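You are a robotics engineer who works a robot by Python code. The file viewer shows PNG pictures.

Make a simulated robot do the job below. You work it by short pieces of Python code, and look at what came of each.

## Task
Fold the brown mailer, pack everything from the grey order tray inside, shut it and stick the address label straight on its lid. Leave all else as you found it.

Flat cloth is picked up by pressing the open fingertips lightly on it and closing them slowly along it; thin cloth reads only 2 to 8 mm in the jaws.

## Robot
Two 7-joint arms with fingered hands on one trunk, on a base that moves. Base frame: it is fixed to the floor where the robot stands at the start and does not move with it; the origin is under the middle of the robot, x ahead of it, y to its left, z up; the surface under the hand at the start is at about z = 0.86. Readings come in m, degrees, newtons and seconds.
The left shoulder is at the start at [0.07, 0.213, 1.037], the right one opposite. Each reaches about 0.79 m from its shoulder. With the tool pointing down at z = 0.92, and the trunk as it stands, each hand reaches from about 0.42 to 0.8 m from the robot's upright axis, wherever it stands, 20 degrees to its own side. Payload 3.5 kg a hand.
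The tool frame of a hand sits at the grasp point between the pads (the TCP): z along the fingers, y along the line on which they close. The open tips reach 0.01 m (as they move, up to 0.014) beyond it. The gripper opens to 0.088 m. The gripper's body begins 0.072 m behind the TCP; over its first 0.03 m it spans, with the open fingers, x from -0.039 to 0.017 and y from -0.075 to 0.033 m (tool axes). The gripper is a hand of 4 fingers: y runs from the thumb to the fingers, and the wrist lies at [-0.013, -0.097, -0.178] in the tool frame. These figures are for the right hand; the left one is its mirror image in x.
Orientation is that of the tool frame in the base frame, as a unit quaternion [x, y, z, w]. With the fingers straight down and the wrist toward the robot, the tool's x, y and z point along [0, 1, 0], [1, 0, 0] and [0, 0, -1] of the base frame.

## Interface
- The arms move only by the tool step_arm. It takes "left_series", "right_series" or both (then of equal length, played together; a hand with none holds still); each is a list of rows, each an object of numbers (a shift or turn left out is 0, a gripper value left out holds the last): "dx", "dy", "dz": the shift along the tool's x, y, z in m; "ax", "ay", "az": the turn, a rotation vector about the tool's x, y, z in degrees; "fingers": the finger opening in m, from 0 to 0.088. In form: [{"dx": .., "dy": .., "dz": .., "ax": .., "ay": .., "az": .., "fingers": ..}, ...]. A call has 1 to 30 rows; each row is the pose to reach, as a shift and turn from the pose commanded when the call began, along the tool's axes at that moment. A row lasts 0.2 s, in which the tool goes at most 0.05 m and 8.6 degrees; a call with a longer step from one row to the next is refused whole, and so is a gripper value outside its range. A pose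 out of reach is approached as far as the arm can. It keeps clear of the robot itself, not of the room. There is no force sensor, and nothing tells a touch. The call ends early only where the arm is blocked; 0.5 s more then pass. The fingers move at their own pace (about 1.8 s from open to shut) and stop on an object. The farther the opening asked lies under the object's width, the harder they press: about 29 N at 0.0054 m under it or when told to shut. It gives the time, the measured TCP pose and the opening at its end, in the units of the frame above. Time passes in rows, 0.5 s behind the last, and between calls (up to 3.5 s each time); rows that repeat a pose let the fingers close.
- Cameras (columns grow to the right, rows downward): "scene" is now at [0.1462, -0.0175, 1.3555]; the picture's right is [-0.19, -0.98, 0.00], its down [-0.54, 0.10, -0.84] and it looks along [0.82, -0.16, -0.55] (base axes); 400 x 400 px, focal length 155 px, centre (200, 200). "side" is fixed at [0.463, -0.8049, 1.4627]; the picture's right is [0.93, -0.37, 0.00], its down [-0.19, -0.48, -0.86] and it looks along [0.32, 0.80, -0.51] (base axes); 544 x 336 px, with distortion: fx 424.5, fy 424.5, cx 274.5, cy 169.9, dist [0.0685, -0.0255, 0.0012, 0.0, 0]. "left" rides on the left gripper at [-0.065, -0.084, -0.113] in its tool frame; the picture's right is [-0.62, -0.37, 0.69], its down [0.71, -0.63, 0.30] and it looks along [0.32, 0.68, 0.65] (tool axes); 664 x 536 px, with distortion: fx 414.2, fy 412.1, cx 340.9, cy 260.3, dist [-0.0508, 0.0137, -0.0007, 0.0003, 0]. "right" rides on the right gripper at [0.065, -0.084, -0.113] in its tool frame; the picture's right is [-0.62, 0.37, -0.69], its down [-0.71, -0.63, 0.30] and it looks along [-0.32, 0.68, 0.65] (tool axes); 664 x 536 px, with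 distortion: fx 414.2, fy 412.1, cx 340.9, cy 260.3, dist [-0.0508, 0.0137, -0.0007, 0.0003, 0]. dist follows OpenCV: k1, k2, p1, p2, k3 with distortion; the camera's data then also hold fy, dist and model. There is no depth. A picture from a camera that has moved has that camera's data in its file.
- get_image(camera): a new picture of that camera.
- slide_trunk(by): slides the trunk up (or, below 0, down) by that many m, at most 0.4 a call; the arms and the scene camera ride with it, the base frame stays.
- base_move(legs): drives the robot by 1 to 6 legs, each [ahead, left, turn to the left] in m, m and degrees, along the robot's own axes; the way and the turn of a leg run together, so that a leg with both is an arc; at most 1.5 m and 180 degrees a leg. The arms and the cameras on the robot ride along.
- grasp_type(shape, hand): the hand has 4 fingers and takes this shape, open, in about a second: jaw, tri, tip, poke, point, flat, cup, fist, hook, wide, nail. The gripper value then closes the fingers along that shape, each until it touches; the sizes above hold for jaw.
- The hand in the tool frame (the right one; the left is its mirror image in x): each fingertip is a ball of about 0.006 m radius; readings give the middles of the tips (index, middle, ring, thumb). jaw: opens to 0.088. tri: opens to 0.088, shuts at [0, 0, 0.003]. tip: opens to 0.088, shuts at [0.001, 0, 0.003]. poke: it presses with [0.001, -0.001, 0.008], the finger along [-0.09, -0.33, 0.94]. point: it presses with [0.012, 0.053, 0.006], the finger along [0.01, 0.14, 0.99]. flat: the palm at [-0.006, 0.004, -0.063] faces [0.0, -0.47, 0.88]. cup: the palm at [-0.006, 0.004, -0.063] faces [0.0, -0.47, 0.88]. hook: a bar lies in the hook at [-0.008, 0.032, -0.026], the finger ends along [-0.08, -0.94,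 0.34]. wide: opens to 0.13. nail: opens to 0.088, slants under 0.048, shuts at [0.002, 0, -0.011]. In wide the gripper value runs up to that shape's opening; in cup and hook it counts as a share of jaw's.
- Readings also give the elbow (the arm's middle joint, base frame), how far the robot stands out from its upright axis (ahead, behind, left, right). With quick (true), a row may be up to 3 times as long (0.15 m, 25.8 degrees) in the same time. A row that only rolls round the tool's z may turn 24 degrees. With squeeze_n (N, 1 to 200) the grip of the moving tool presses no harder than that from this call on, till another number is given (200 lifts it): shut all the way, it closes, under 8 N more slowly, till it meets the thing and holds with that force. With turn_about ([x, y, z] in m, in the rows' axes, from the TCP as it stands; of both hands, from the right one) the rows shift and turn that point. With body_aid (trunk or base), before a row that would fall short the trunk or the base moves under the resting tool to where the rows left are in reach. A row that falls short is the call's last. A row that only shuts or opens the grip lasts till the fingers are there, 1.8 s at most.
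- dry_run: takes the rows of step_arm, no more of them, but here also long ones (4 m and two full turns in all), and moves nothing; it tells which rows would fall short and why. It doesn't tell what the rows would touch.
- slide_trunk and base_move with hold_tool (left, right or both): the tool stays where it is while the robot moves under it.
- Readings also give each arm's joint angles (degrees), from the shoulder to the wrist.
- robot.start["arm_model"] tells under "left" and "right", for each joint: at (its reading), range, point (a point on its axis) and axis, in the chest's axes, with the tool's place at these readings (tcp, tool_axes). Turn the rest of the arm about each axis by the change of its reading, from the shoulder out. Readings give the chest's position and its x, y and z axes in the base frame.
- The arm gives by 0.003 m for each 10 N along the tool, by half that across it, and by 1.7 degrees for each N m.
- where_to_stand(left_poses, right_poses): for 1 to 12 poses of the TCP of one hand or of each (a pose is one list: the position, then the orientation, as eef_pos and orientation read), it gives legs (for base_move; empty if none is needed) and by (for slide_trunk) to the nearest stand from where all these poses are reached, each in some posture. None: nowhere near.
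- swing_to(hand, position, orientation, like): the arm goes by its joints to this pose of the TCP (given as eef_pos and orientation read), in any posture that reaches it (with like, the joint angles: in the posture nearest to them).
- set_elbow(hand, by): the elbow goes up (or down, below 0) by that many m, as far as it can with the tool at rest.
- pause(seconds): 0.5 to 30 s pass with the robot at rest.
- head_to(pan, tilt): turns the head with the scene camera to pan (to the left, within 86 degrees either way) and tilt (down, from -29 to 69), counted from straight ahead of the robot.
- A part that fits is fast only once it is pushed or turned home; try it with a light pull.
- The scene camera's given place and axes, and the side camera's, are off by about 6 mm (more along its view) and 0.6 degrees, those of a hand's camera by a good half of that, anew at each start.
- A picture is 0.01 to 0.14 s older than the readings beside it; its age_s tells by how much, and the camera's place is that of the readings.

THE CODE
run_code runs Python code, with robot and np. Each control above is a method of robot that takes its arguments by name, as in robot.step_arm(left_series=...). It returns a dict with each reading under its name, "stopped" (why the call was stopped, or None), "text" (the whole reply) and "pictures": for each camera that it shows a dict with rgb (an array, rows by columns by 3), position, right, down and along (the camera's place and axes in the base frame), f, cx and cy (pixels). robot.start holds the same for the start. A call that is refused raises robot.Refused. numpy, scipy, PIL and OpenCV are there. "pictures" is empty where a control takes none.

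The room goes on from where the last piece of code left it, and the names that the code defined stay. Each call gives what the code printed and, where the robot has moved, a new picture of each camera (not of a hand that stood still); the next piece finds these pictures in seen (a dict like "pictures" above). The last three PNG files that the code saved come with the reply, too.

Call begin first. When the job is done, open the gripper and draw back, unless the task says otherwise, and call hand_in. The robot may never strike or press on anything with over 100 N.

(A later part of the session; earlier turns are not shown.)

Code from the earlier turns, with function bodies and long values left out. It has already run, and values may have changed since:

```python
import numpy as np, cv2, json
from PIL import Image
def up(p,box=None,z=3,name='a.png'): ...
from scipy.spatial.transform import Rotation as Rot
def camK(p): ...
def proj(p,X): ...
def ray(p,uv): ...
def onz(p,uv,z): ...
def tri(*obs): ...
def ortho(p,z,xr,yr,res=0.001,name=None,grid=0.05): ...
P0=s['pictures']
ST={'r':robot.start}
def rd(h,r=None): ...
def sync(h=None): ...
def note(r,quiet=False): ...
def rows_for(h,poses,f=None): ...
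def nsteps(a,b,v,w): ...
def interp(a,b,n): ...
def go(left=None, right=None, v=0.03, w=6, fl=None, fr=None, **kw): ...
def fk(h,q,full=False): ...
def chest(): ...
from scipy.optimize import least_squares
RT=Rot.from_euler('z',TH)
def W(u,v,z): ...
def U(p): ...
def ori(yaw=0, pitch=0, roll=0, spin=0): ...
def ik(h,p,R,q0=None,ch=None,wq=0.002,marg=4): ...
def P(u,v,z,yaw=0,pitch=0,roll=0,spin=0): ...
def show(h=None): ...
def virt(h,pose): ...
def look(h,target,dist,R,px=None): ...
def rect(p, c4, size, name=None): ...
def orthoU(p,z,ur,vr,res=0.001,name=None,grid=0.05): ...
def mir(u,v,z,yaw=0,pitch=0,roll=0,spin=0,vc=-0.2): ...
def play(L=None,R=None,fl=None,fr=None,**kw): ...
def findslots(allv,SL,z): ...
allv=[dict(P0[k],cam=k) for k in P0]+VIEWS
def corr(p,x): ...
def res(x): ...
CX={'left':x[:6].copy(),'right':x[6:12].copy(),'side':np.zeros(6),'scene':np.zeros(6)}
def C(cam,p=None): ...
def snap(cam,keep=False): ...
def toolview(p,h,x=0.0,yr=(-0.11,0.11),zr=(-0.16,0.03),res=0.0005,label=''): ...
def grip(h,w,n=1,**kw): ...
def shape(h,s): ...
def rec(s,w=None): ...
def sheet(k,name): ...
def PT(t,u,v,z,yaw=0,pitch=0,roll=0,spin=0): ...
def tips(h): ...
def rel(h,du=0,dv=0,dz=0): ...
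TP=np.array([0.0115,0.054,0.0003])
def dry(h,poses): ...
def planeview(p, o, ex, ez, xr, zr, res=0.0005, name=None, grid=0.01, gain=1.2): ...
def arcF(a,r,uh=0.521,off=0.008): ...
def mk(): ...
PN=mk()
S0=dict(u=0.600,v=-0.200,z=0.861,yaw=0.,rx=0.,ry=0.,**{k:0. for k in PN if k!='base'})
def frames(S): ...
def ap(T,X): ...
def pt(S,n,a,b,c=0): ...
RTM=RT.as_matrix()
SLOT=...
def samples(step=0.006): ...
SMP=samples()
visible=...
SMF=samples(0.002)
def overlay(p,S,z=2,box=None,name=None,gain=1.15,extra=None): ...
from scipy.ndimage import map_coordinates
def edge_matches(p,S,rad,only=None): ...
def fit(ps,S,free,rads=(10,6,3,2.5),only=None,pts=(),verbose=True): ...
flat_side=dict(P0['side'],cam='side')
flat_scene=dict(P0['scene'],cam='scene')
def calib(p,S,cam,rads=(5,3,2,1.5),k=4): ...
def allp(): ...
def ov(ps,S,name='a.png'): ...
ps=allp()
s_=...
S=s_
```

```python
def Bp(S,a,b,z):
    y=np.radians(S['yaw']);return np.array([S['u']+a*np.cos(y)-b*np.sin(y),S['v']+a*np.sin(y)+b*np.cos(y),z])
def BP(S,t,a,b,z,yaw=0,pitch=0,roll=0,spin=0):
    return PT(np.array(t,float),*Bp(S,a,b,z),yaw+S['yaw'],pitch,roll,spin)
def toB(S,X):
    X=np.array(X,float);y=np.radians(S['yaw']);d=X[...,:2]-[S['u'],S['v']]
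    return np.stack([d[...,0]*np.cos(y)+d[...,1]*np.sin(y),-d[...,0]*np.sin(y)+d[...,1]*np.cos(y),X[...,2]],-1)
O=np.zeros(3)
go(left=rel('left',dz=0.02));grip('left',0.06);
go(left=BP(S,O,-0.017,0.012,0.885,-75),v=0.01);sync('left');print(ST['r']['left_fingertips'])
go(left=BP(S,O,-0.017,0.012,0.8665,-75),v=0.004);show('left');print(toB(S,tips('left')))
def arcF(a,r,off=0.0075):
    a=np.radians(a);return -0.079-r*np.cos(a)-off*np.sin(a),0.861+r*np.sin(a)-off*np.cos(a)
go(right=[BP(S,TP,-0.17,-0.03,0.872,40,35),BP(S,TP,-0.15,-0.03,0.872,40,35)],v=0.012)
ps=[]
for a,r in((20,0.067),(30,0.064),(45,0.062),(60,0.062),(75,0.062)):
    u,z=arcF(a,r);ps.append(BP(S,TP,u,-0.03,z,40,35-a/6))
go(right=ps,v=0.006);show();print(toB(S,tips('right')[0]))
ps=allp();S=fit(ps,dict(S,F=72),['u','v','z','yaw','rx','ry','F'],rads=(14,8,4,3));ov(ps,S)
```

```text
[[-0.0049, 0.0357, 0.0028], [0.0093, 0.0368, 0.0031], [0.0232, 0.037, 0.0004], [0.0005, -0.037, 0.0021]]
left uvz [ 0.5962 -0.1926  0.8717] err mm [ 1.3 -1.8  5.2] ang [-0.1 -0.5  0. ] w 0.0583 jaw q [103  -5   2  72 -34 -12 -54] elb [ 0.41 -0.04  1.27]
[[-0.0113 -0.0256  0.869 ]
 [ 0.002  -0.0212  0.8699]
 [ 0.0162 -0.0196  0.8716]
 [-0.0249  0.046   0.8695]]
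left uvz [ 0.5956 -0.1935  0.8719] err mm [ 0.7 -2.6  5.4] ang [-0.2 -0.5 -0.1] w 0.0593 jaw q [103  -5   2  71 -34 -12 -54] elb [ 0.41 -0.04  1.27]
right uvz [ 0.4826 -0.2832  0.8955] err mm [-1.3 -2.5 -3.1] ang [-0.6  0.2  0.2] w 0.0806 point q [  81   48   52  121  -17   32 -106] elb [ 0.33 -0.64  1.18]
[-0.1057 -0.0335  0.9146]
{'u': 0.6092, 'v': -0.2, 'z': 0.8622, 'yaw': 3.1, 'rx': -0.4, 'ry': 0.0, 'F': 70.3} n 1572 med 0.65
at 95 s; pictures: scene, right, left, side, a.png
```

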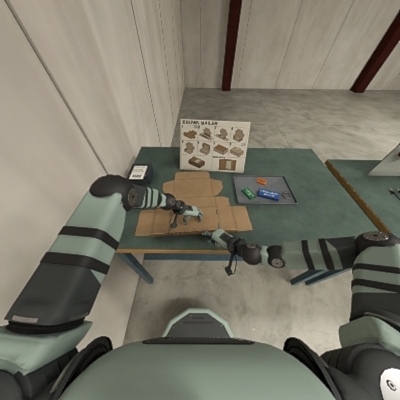

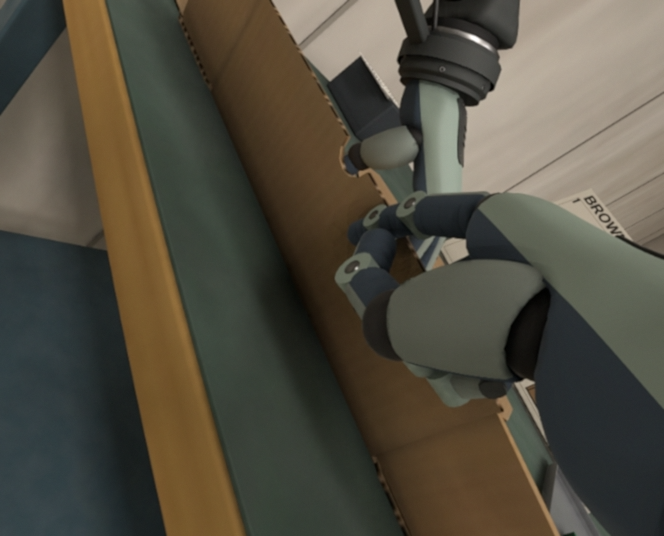

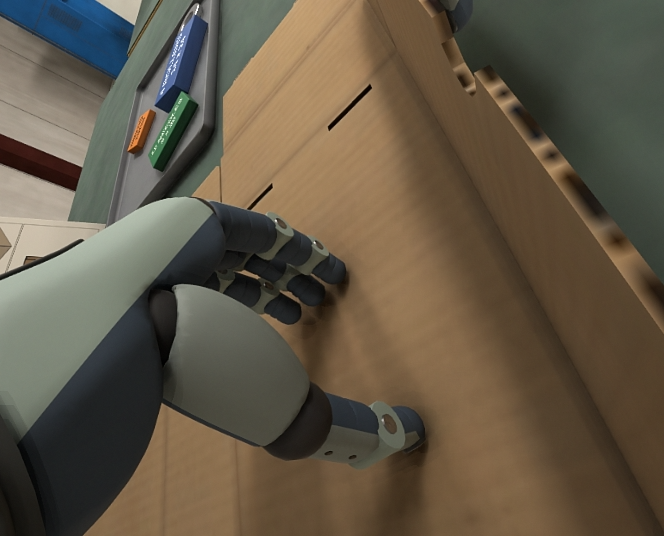

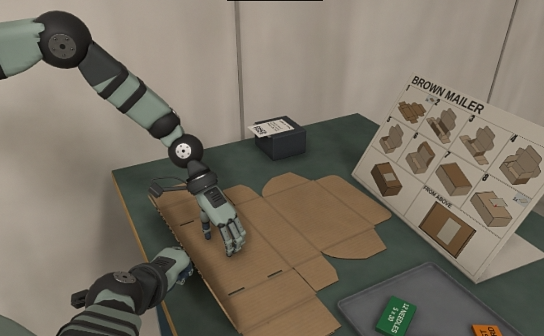

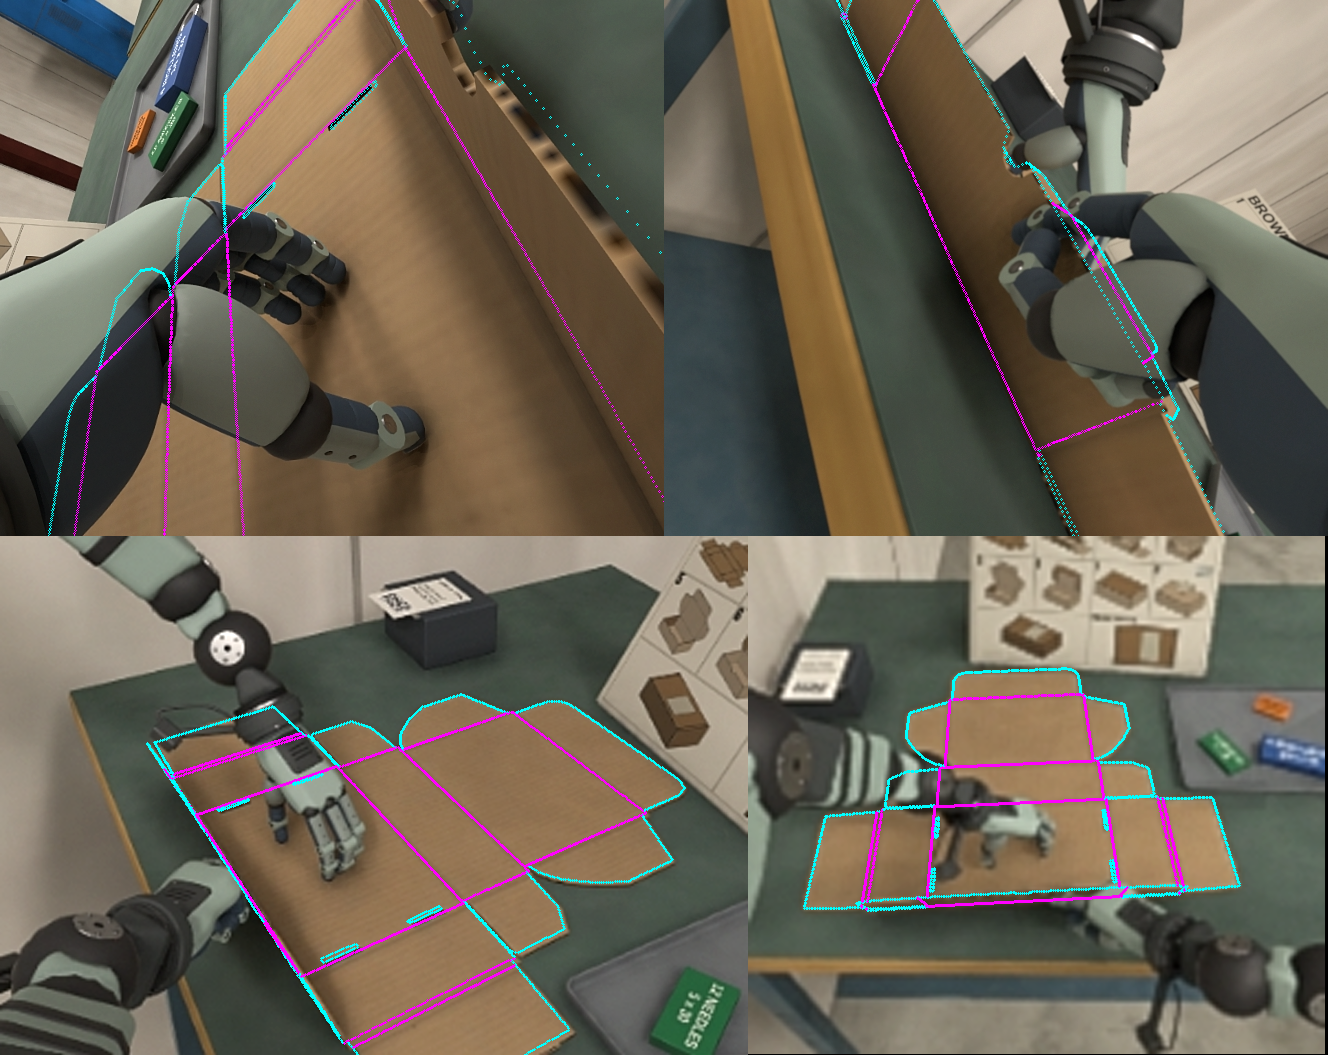

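```python
S.update(u=0.611,v=-0.201,yaw=3.3,z=0.861,rx=0,ry=0)
def fF(a,r=0.062,b=-0.03,pit=None):
    u,z=arcF(a,r);return BP(S,TP,u,b,z,40,35-a/6 if pit is None else pit)
go(right=[fF(55),fF(40)],v=0.01)
go(left=rel('left',dz=0.015),v=0.01);go(left=BP(S,O,0.015,0.012,0.882,-75),v=0.01);go(left=BP(S,O,0.015,0.012,0.866,-75),v=0.004)
go(right=[fF(a) for a in(55,70,85,100,112,124)],v=0.006);note(robot.pause(seconds=1.5));show();print(toB(S,tips('right')[0]))
ps=allp();S=fit(ps,dict(S,F=120),['u','v','z','yaw','rx','ry','F'],rads=(14,8,4,3));ov(ps,S)
```

```text
left uvz [ 0.6274 -0.1882  0.872 ] err mm [ 2.1 -0.1  6. ] ang [-0.3 -0.6  0.2] w 0.0585 jaw q [ 99  -3   3  60 -34 -19 -51] elb [ 0.41 -0.03  1.25]
right uvz [ 0.5338 -0.2762  0.9061] err mm [1.7 2.  2.6] ang [ 0.1 -0.3  0.5] w 0.0806 point q [ 91  40  55 112   4  27 -84] elb [ 0.35 -0.61  1.22]
[-0.0495 -0.0289  0.921 ]
{'u': 0.6123, 'v': -0.2022, 'z': 0.8609, 'yaw': 3.6, 'rx': -0.2, 'ry': -0.2, 'F': 123.1} n 1505 med 0.63
at 106 s; pictures: scene, right, left, side, a.png
```

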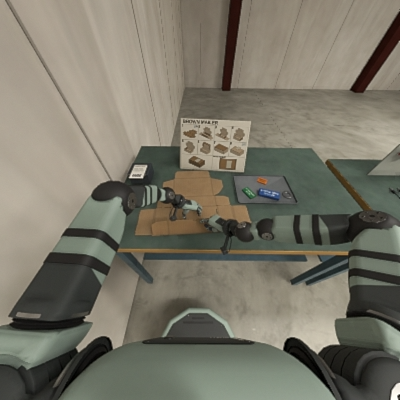

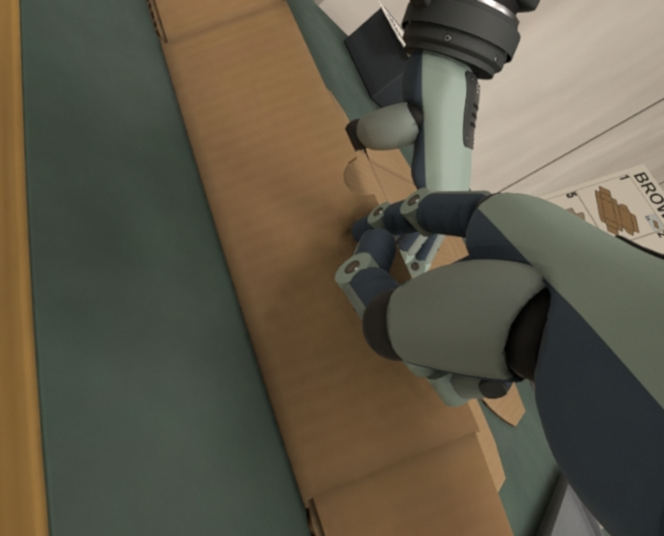

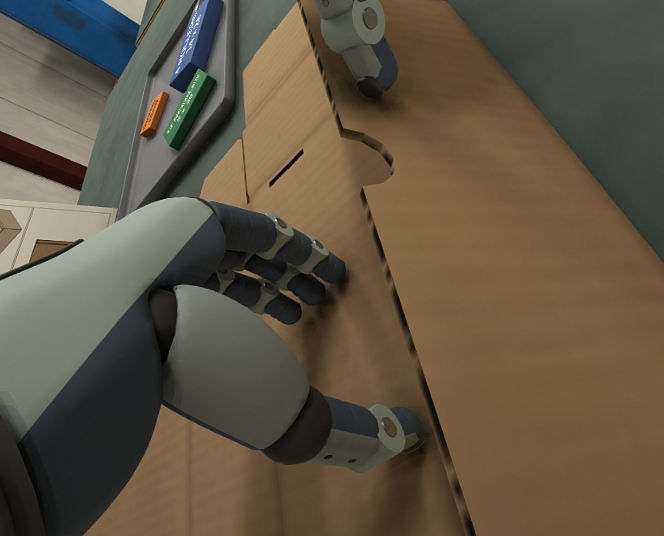

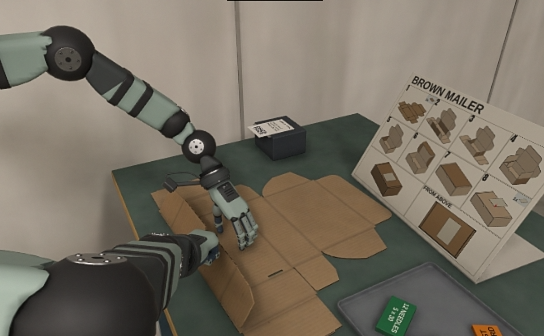

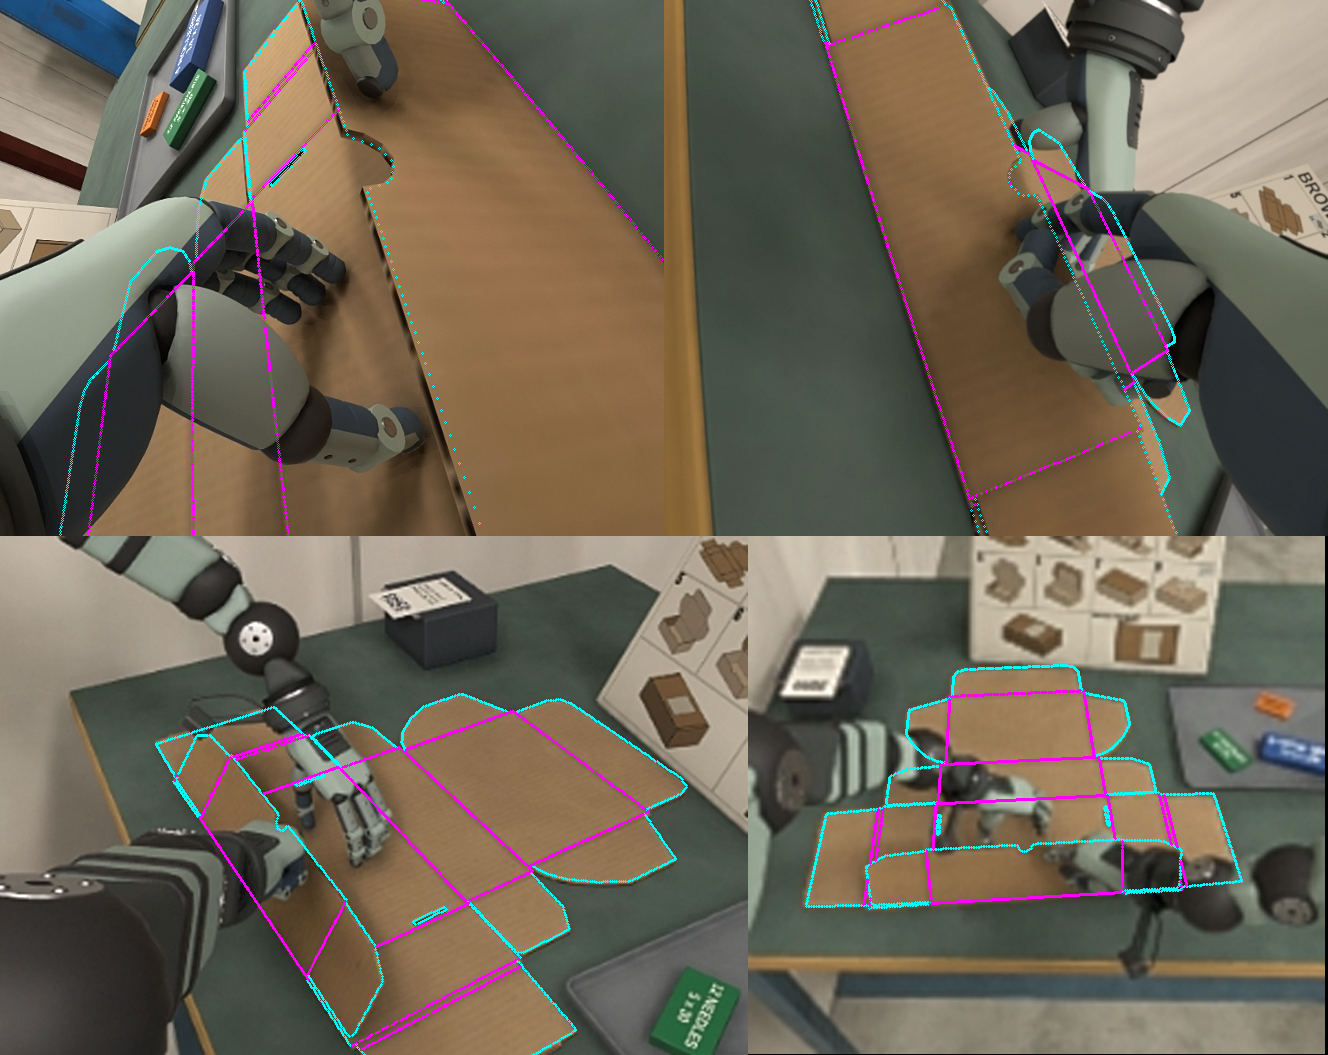

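```python
go(right=[fF(a) for a in(110,95,80,65)],v=0.01)
ps=allp();S=fit(ps,dict(S,F=92),['u','v','yaw','F'],rads=(20,10,4,3))
note(robot.pause(seconds=15))
ps=allp();S=fit(ps,S,['u','v','yaw','F','eFL','eFR'],rads=(10,4,3));ov(ps,S)
```

```text
{'u': 0.6119, 'v': -0.2014, 'yaw': 3.5, 'F': 86.7} n 1474 med 0.58
{'u': 0.6121, 'v': -0.2015, 'yaw': 3.5, 'F': 85.5, 'eFL': -1.4, 'eFR': -1.0} n 1457 med 0.49
at 124 s; pictures: scene, right, left, side, a.png
```

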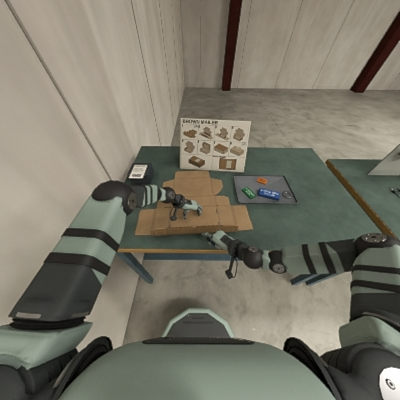

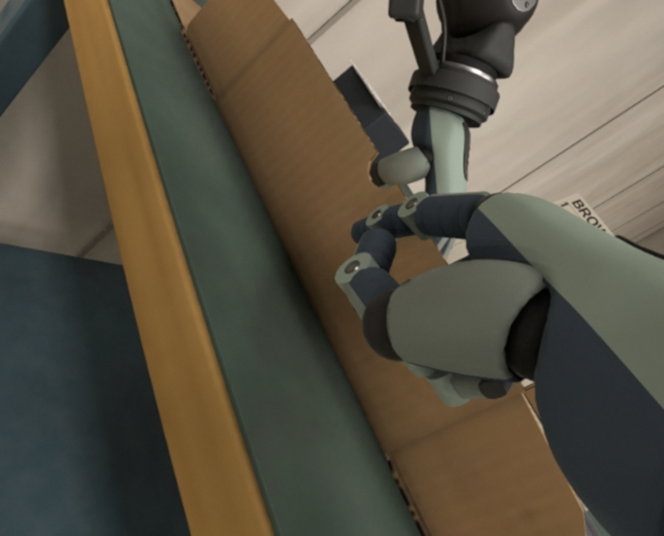

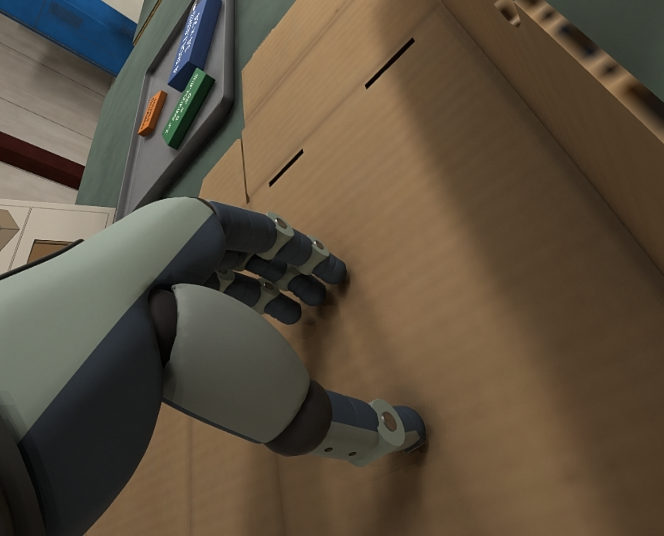

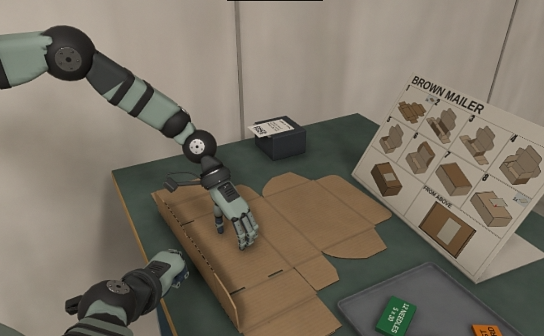

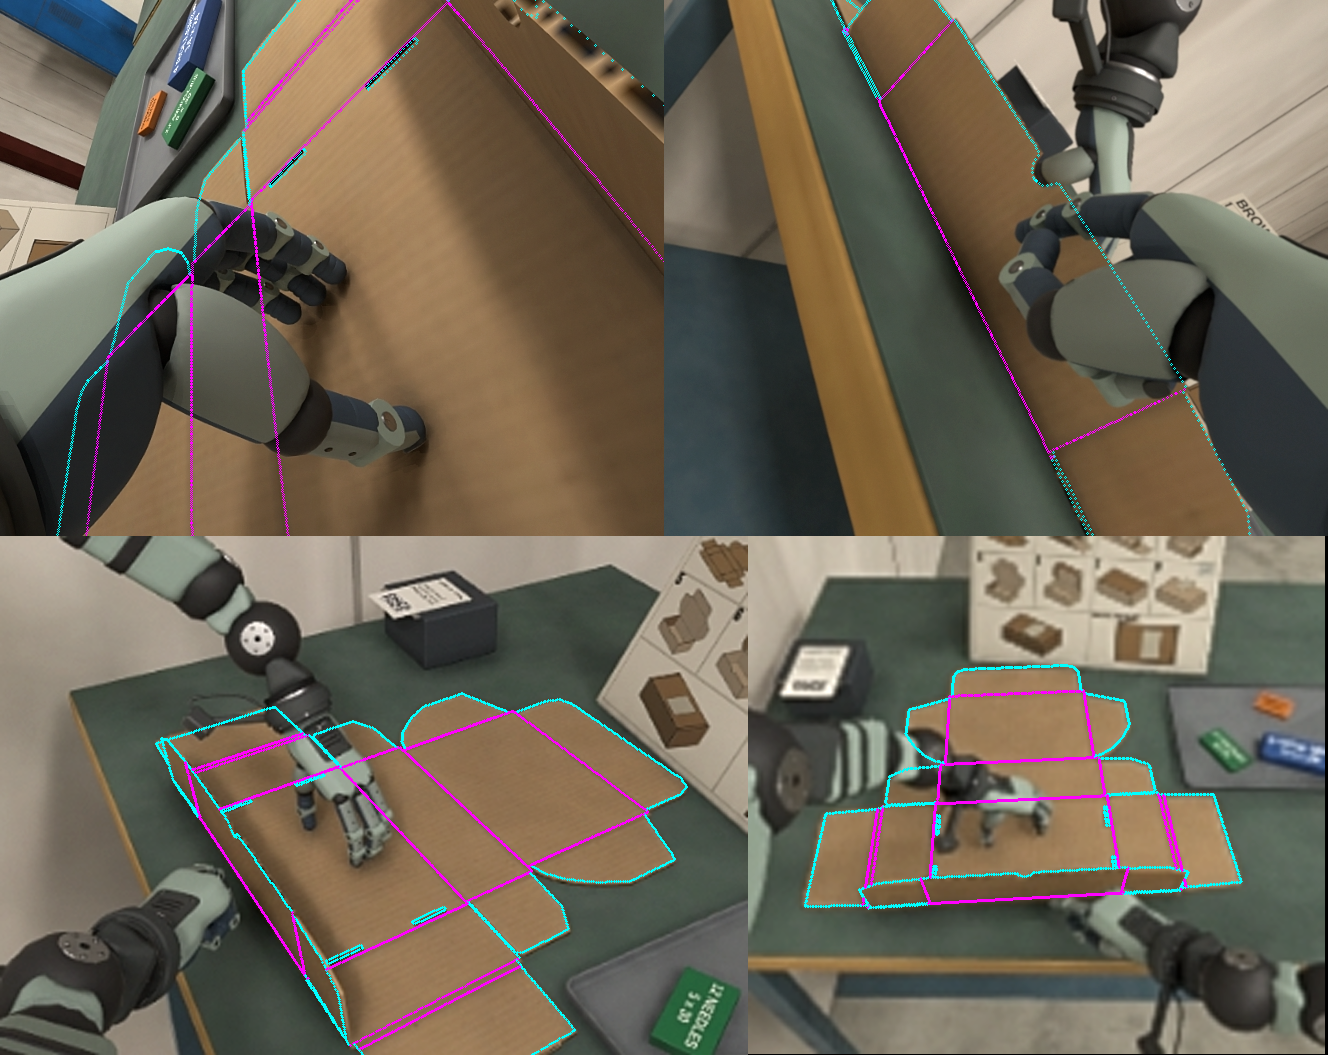

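```python
S.update(z=0.861,rx=0,ry=0,eFL=0,eFR=0)
go(left=rel('left',dz=0.03),v=0.01);go(left=[P(0.63,-0.15,0.98,-70),P(0.60,0.0,1.0,-50)],right=[rel('right',du=-0.03),BP(S,O,-0.12,-0.05,1.0,15,5)])
shape('right','jaw');grip('right',0.045)
go(right=BP(S,O,-0.083,-0.02,0.96,0,0));sync('right');go(right=BP(S,O,-0.083,-0.02,0.915,0,0),v=0.015)
grip('right',0.0,squeeze_n=15);show('right');print(ST['r']['right_fingertips'])
S2=dict(S,u=0.548,v=-0.196,yaw=0)
go(right=BP(S2,O,-0.083,-0.02,0.916,0,0),v=0.006,w=1);show('right')
ps=allp();S=fit(ps,S2,['u','v','z','yaw','rx','ry','F'],rads=(14,8,4,3));ov(ps,S)
```

```text
right uvz [ 0.5315 -0.2262  0.9185] err mm [1.  0.3 3.5] ang [-0.  -0.5  0.4] w 0.0 jaw q [100   6  62 103  63  34   2] elb [ 0.41 -0.44  1.27]
[[0.0048, 0.0021, 0.0031], [-0.0095, 0.004, 0.0031], [-0.0247, 0.0013, 0.001], [0.0004, -0.0093, 0.003]]
right uvz [ 0.4652 -0.2169  0.9192] err mm [ 0.2 -0.9  3.2] ang [-0.  -0.3  0.3] w 0.0 jaw q [106  -5  57 114  70  32  30] elb [ 0.4  -0.38  1.3 ]
{'u': 0.5481, 'v': -0.1956, 'z': 0.8631, 'yaw': -2.3, 'rx': -0.3, 'ry': 0.2, 'F': 82.4} n 1611 med 0.47
at 138 s; pictures: scene, right, left, side, a.png
```

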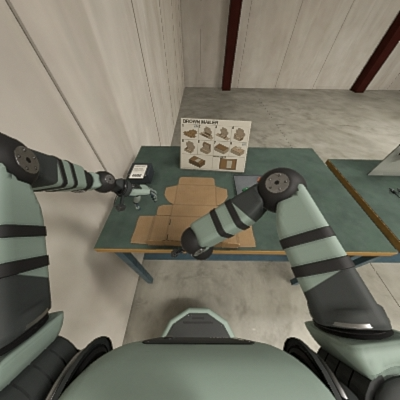

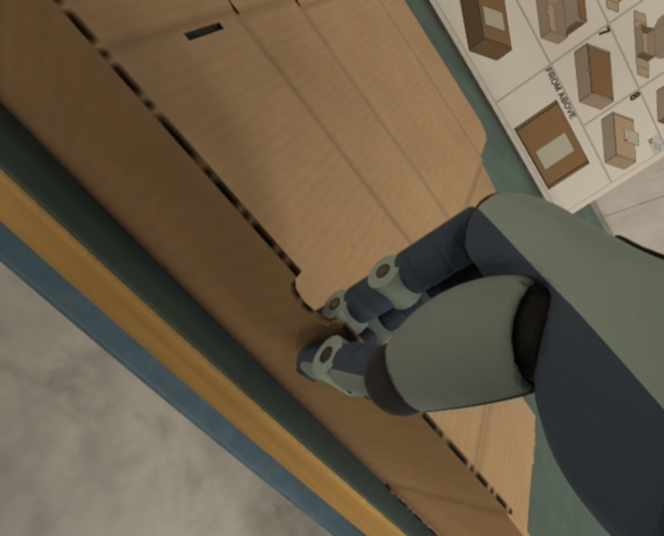

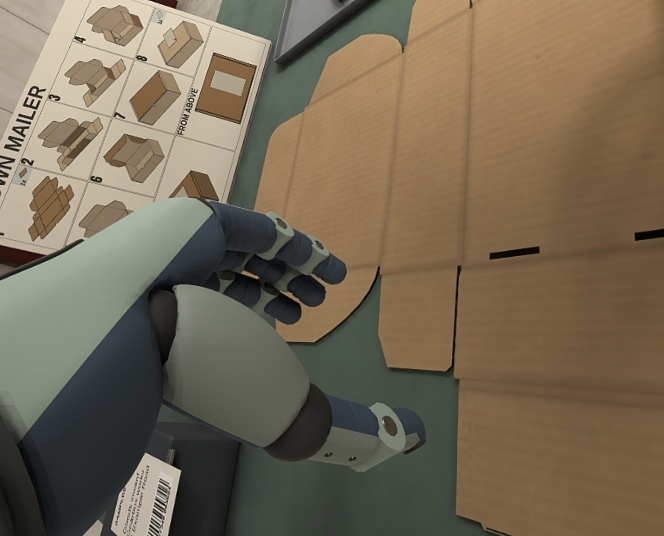

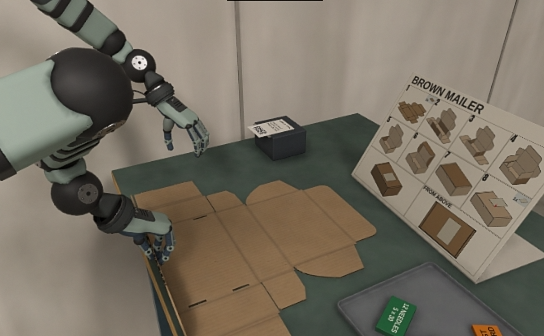

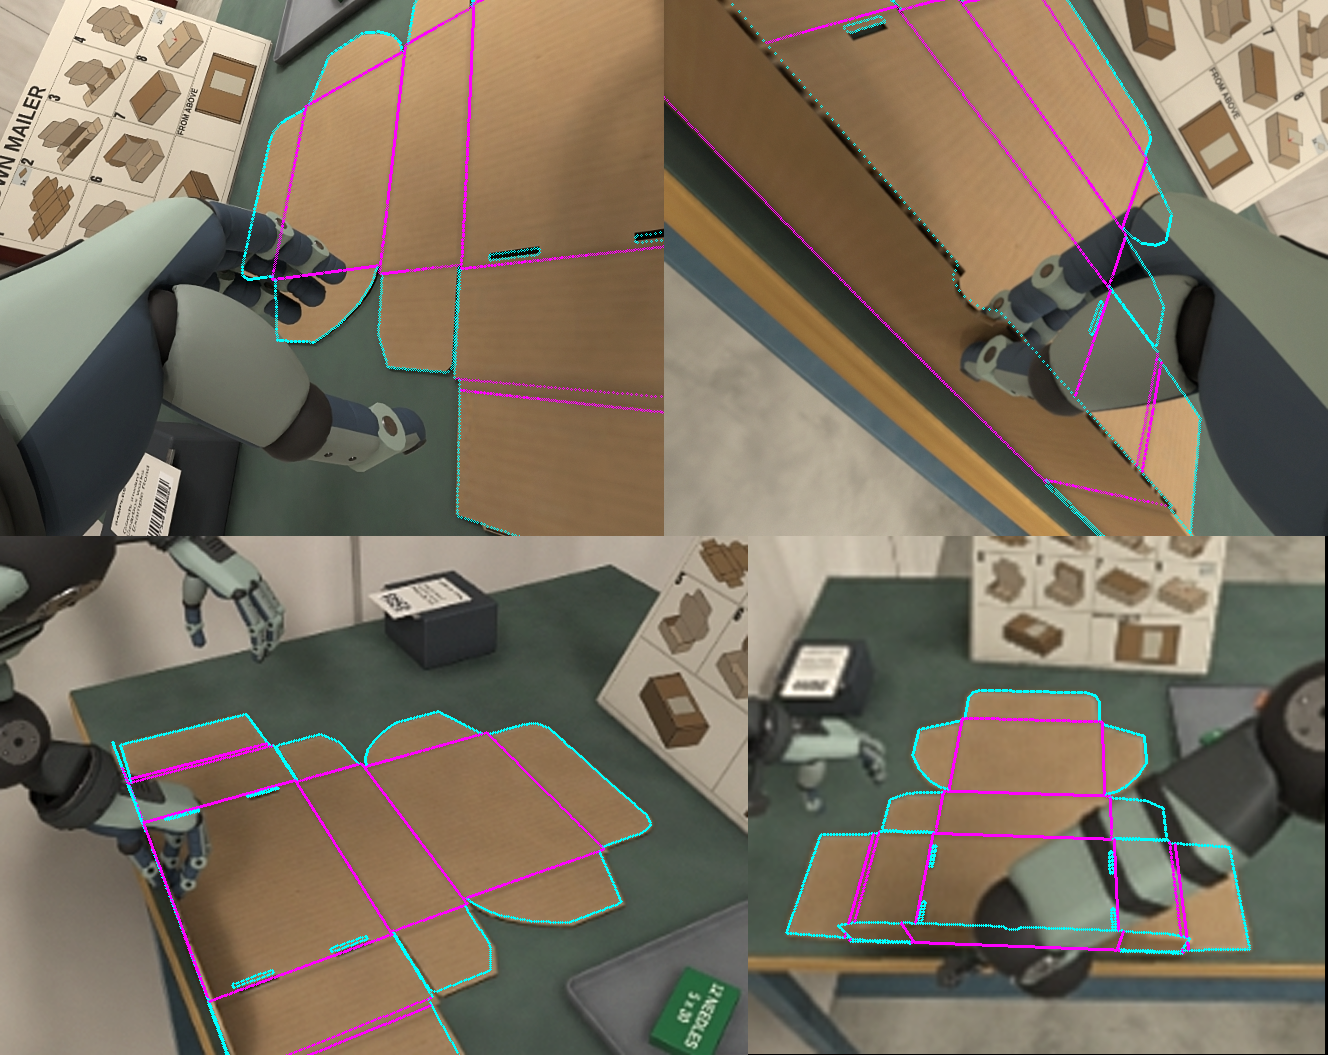

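```python
grip('right',0.045);go(right=rel('right',dz=0.06),v=0.02)
go(right=[P(0.52,-0.36,1.0,30,0),P(0.58,-0.42,1.0,55,0)])
r=note(robot.base_move(legs=[[0.10,0,0]]));note(robot.pause(seconds=1.5));sync();show();print(U(chest()[0]),r['stands out'])
shape('right','nail');grip('right',0.04);print(ST['r']['right_fingertips'])
ps=allp();S=fit(ps,dict(S,z=0.861,rx=0,ry=0,F=85),['u','v','yaw','F'],rads=(8,4,3))
TT=np.array(ST['r']['right_fingertips'][3])
for q in [BP(S,TT,0.2,-0.175,0.87,60,5),BP(S,TT,0.235,-0.19,0.87,80,5),BP(S,TT,0.12,-0.16,1.0,80,15,-30)]: print(ik('right',*q))
print(ik('left',*BP(S,O,0.03,0.03,0.87,-75)))
```

```text
left uvz [ 0.7004 -0.0013  1.0007] err mm [0. 0. 0.] ang [0. 0. 0.] w 0.0596 jaw q [129  13 -13  92 -37 -16 -51] elb [0.45 0.06 1.39]
right uvz [ 0.6815 -0.4196  1.003 ] err mm [0. 0. 0.] ang [0. 0. 0.] w 0.0442 jaw q [119  47  45  98  26 -18 -86] elb [ 0.41 -0.64  1.32]
[ 0.1481 -0.2249  1.2311] [0.617, 0.265, 0.39, 0.492]
[[0.0005, 0.0244, -0.0104], [-0.0072, -0.0026, -0.0417], [-0.0207, -0.0061, -0.048], [0.001, -0.0255, -0.0122]]
{'u': 0.5492, 'v': -0.198, 'yaw': -2.0, 'F': 72.0} n 1360 med 0.63
(array([ 87.7299,  26.4416,  50.3936,  61.855 ,   7.9949, -22.7053, -91.1249]), np.float64(3.27817738662399e-05), np.float64(0.0076744200925823736), array([ 0.4881, -0.5496,  1.2017]))
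(array([ 74.7067,   8.944 ,  45.9849,  13.2444,   0.5019, -63.3058, -98.9577]), np.float64(0.0018293803565323037), np.float64(0.5110909616090303), array([ 0.494 , -0.4635,  1.1338]))
(array([ 110.137 ,   49.4176,   45.1174,  110.7793,    0.4609,   -1.13  , -124.2818]), np.float64(1.2607679460057916e-05), np.float64(0.008596792069589491), array([ 0.4167, -0.6488,  1.2833]))
(array([112.9555,   0.    ,   3.863 , 103.8009, -32.1368,   0.9924, -73.3231]), np.float64(1.0662851646428688e-05), np.float64(0.005161373646748938), array([ 0.4987, -0.0144,  1.3195]))
at 150 s; pictures: scene, right, left, side
```

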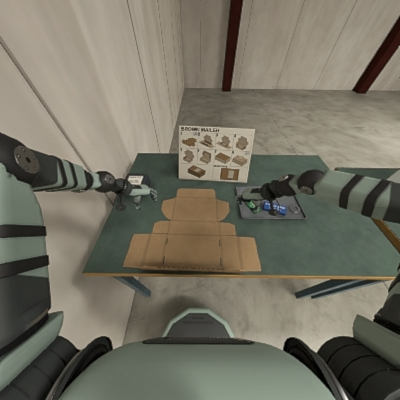

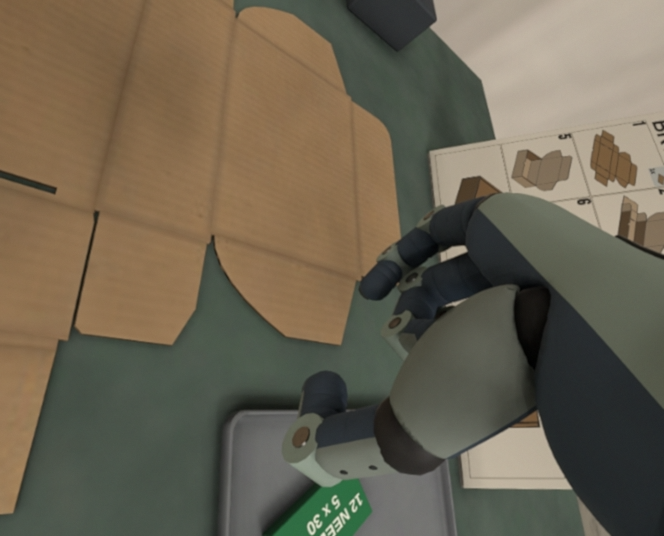

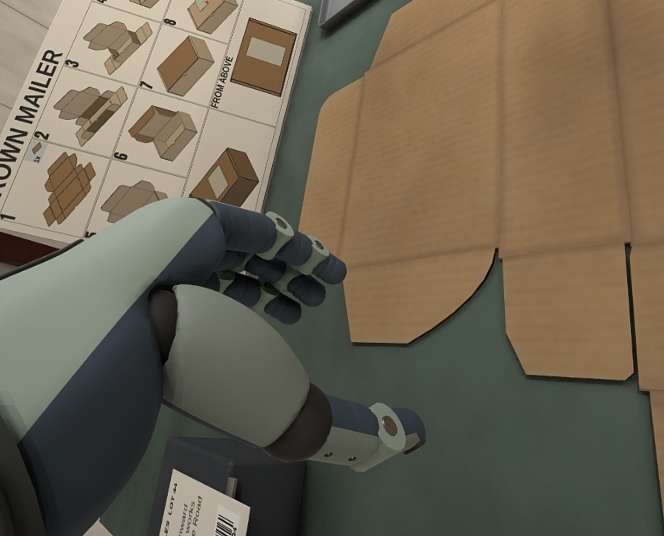

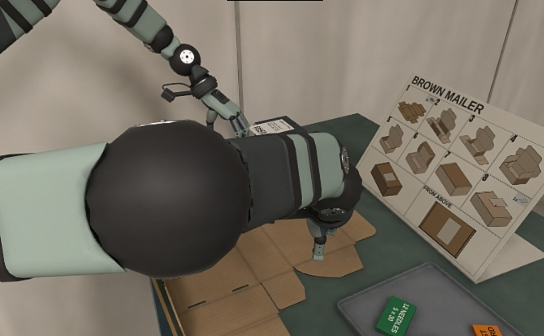

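```python
go(left=[BP(S,O,0.06,0.06,0.98,-70),BP(S,O,0.035,0.025,0.89,-75)]);sync('left')
go(left=BP(S,O,0.035,0.025,0.8665,-75),v=0.005);show('left')
E=np.array([0.209,-0.173]);hd=np.array([0.486,0.874])
def wn(d,z,pit=6,roll=0): return BP(S,TT,*(E+hd*d),z,61,pit,roll)
go(right=[wn(-0.016,0.92),wn(-0.016,0.88)]);sync('right')
for z in(0.872,0.868,0.866,0.864):
    go(right=wn(-0.016,z),v=0.004);print(z,toB(S,tips('right'))[[0,3]].ravel())
show('right')
```

```text
left uvz [ 0.5859 -0.1756  0.8728] err mm [ 0.9 -1.3  6.3] ang [-0.3 -0.5  0.3] w 0.0589 jaw q [113  -5  -1 103 -38   3 -69] elb [ 0.5  -0.04  1.32]
0.872 [ 0.2272 -0.1419  0.8757  0.2015 -0.1881  0.8709]
0.868 [ 0.2265 -0.1436  0.8712  0.2009 -0.1898  0.8662]
0.866 [ 0.2272 -0.1426  0.8707  0.2007 -0.1884  0.8669]
0.864 [ 0.2272 -0.1428  0.8705  0.2017 -0.1879  0.867 ]
right uvz [ 0.7588 -0.3701  0.8575] err mm [ 0.4 -0.6  3. ] ang [-0.2 -0.  -0.2] w 0.0397 nail q [ 88  27  48  61   4 -25 -91] elb [ 0.48 -0.55  1.2 ]
at 159 s; pictures: scene, right, left, side
```

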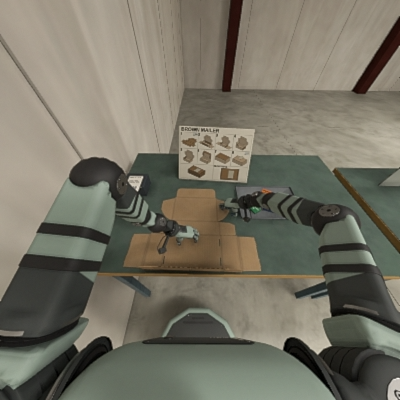

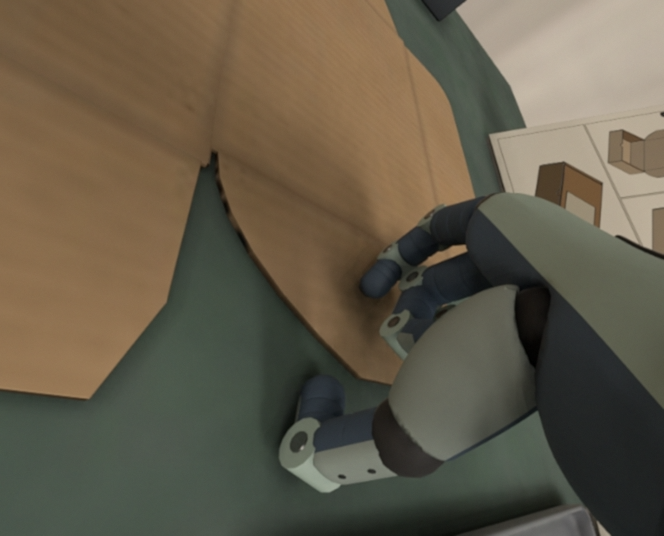

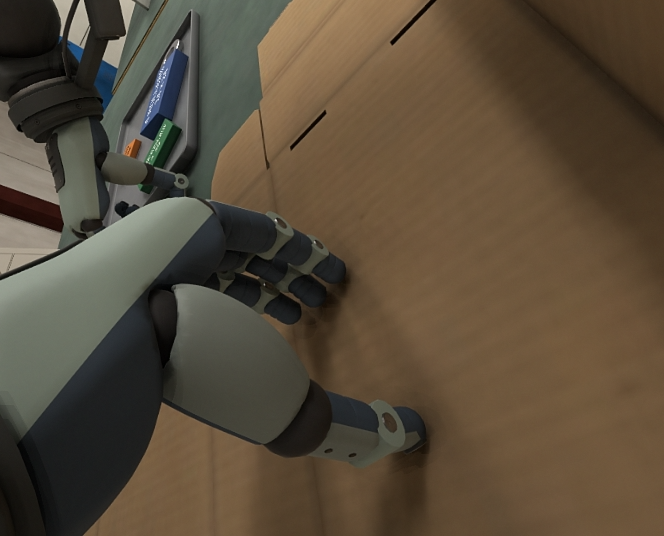

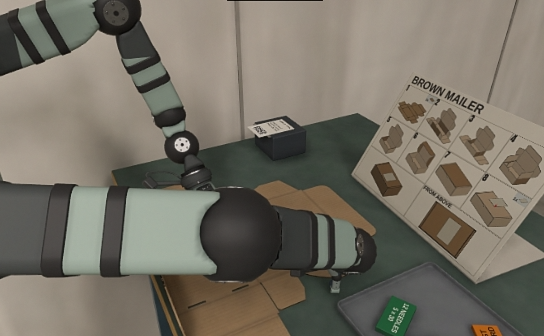

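```python
go(right=[wn(-0.010,0.8648,8),wn(0.002,0.8648,10)],v=0.002);show('right');print(toB(S,tips('right'))[[0,3]].ravel())
ps=allp();s_=fit(ps,S,['u','v','yaw','B','lid','wR'],rads=(10,6,3));ov(ps,s_)
```

```text
right uvz [ 0.7673 -0.3565  0.8609] err mm [-0.7 -3.   3.7] ang [-0.3 -0.1  0.1] w 0.0399 nail q [ 86  27  49  59   1 -25 -91] elb [ 0.48 -0.55  1.19]
[ 0.2346 -0.1298  0.8756  0.2086 -0.175   0.8677]
{'u': 0.5465, 'v': -0.1981, 'yaw': -1.6, 'B': 1.0, 'lid': -1.0, 'wR': 0.6} n 1194 med 0.56
at 162 s; pictures: scene, right, side, a.png
```

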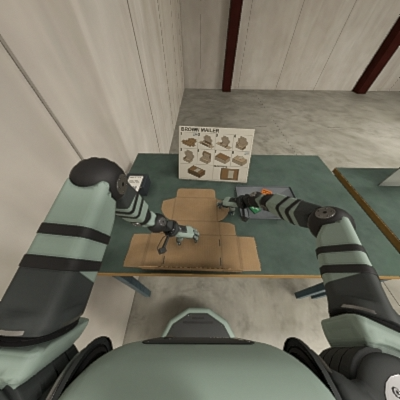

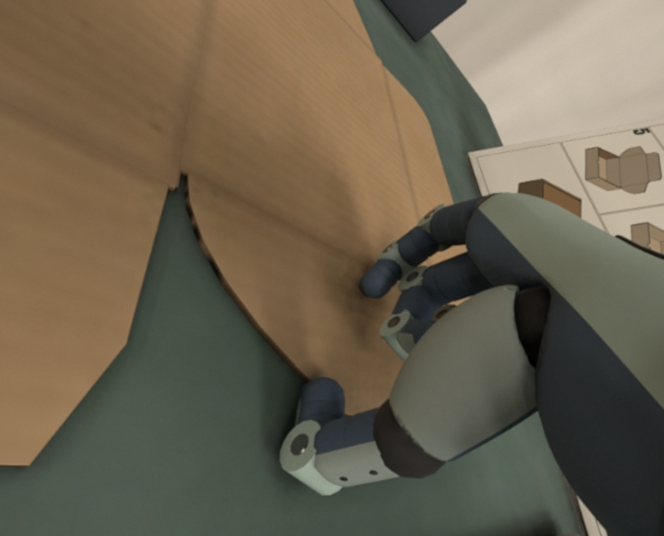

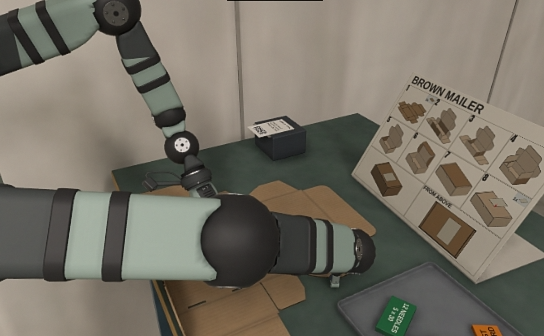

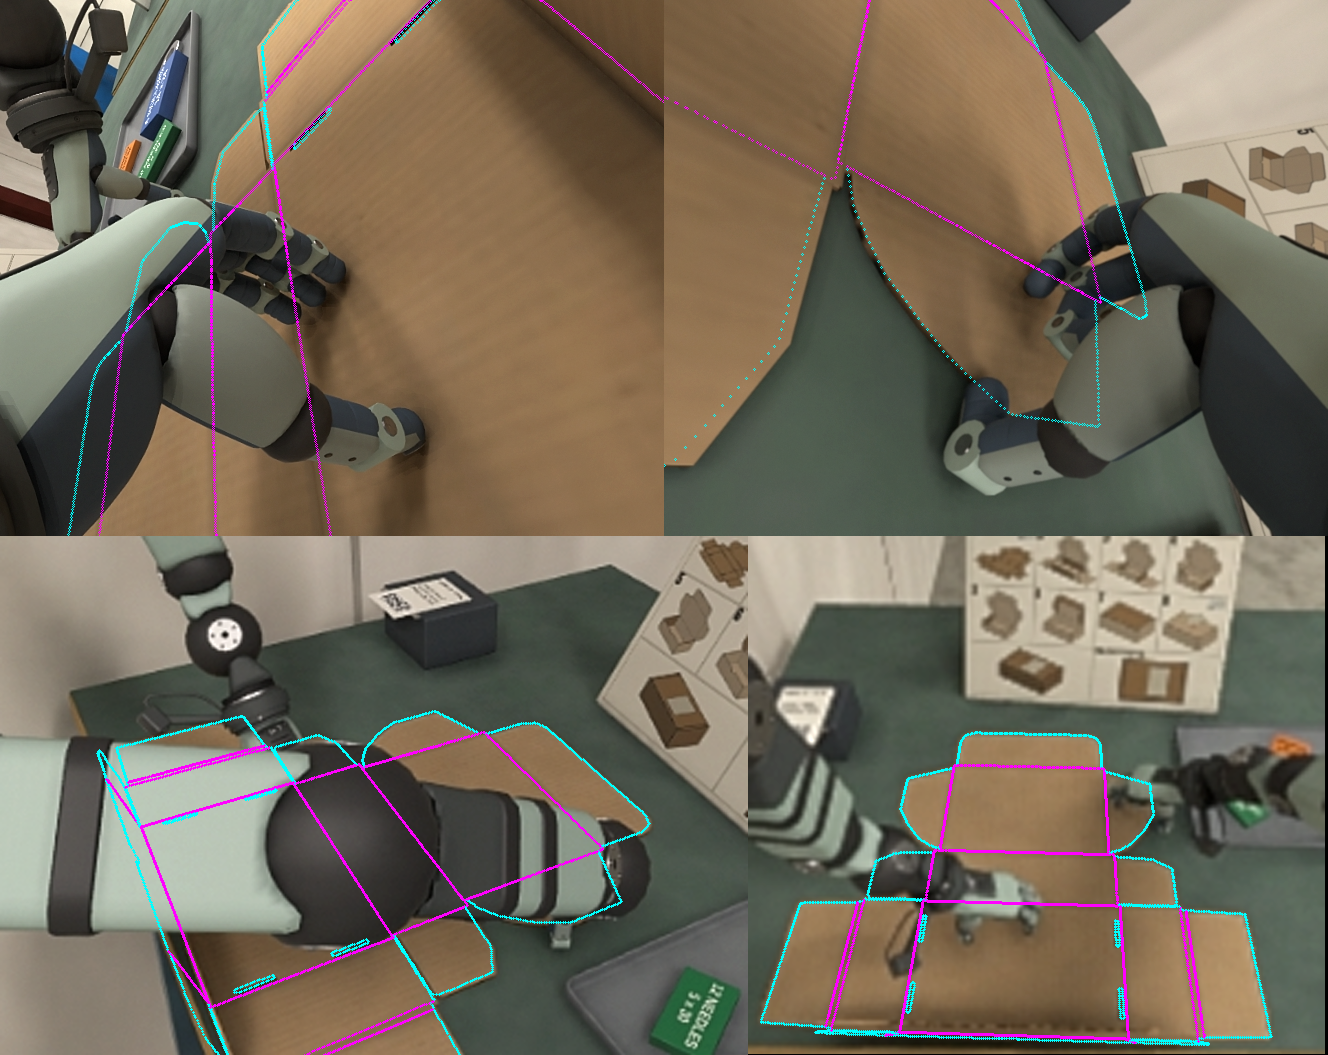

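```python
go(right=[wn(0.003,0.868,10),wn(0.003,0.878,14)],v=0.0015);show('right');print(toB(S,tips('right'))[[0,3]].ravel())
```

```text
right uvz [ 0.7699 -0.3576  0.8694] err mm [ 1.1 -5.3 -2.9] ang [-0.4  0.2  0.3] w 0.0401 nail q [ 85  29  51  61  -3 -25 -91] elb [ 0.48 -0.57  1.19]
[ 0.2367 -0.1316  0.8856  0.2105 -0.1742  0.875 ]
at 164 s; pictures: scene, right, side
```

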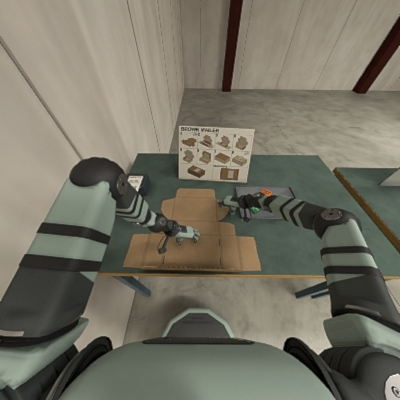

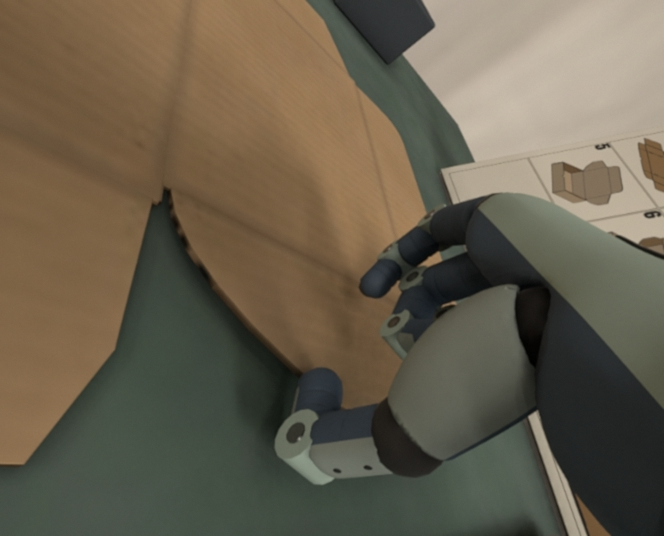

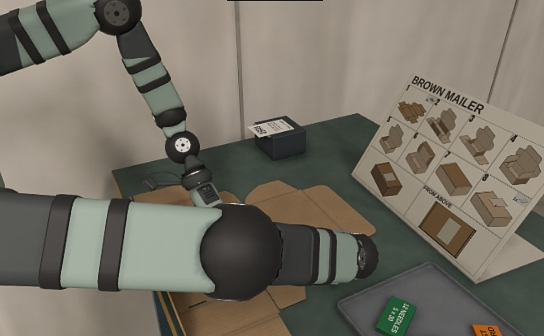

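```python
for d,z,pi in((0.005,0.89,24),(0.010,0.902,34)):
    go(right=wn(d,z,pi),v=0.002,w=2);show('right');print(toB(S,tips('right'))[[0,3]].ravel())
ps=allp();s_=fit(ps,dict(s_,B=8,lid=3,wR=8),['u','v','yaw','B','lid','wR'],rads=(20,10,6,3));ov(ps,s_)
```

```text
right uvz [ 0.7704 -0.3519  0.8891] err mm [ 0.3 -1.8 -0.1] ang [ 0.  -0.1  0. ] w 0.0399 nail q [ 80  34  59  62  -9 -27 -95] elb [ 0.47 -0.58  1.17]
[ 0.2355 -0.1289  0.9093  0.2111 -0.1713  0.8883]
right uvz [ 0.7723 -0.3482  0.9044] err mm [-0.2 -2.1 -1.7] ang [0.  0.1 0.1] w 0.0399 nail q [ 75  36  64  62 -18 -30 -95] elb [ 0.45 -0.59  1.16]
[ 0.2354 -0.1284  0.9276  0.2132 -0.167   0.8986]
{'u': 0.537, 'v': -0.1984, 'yaw': -0.5, 'B': 4.8, 'lid': 2.9, 'wR': -8.4} n 1151 med 1.07
at 169 s; pictures: scene, right, side, a.png
```

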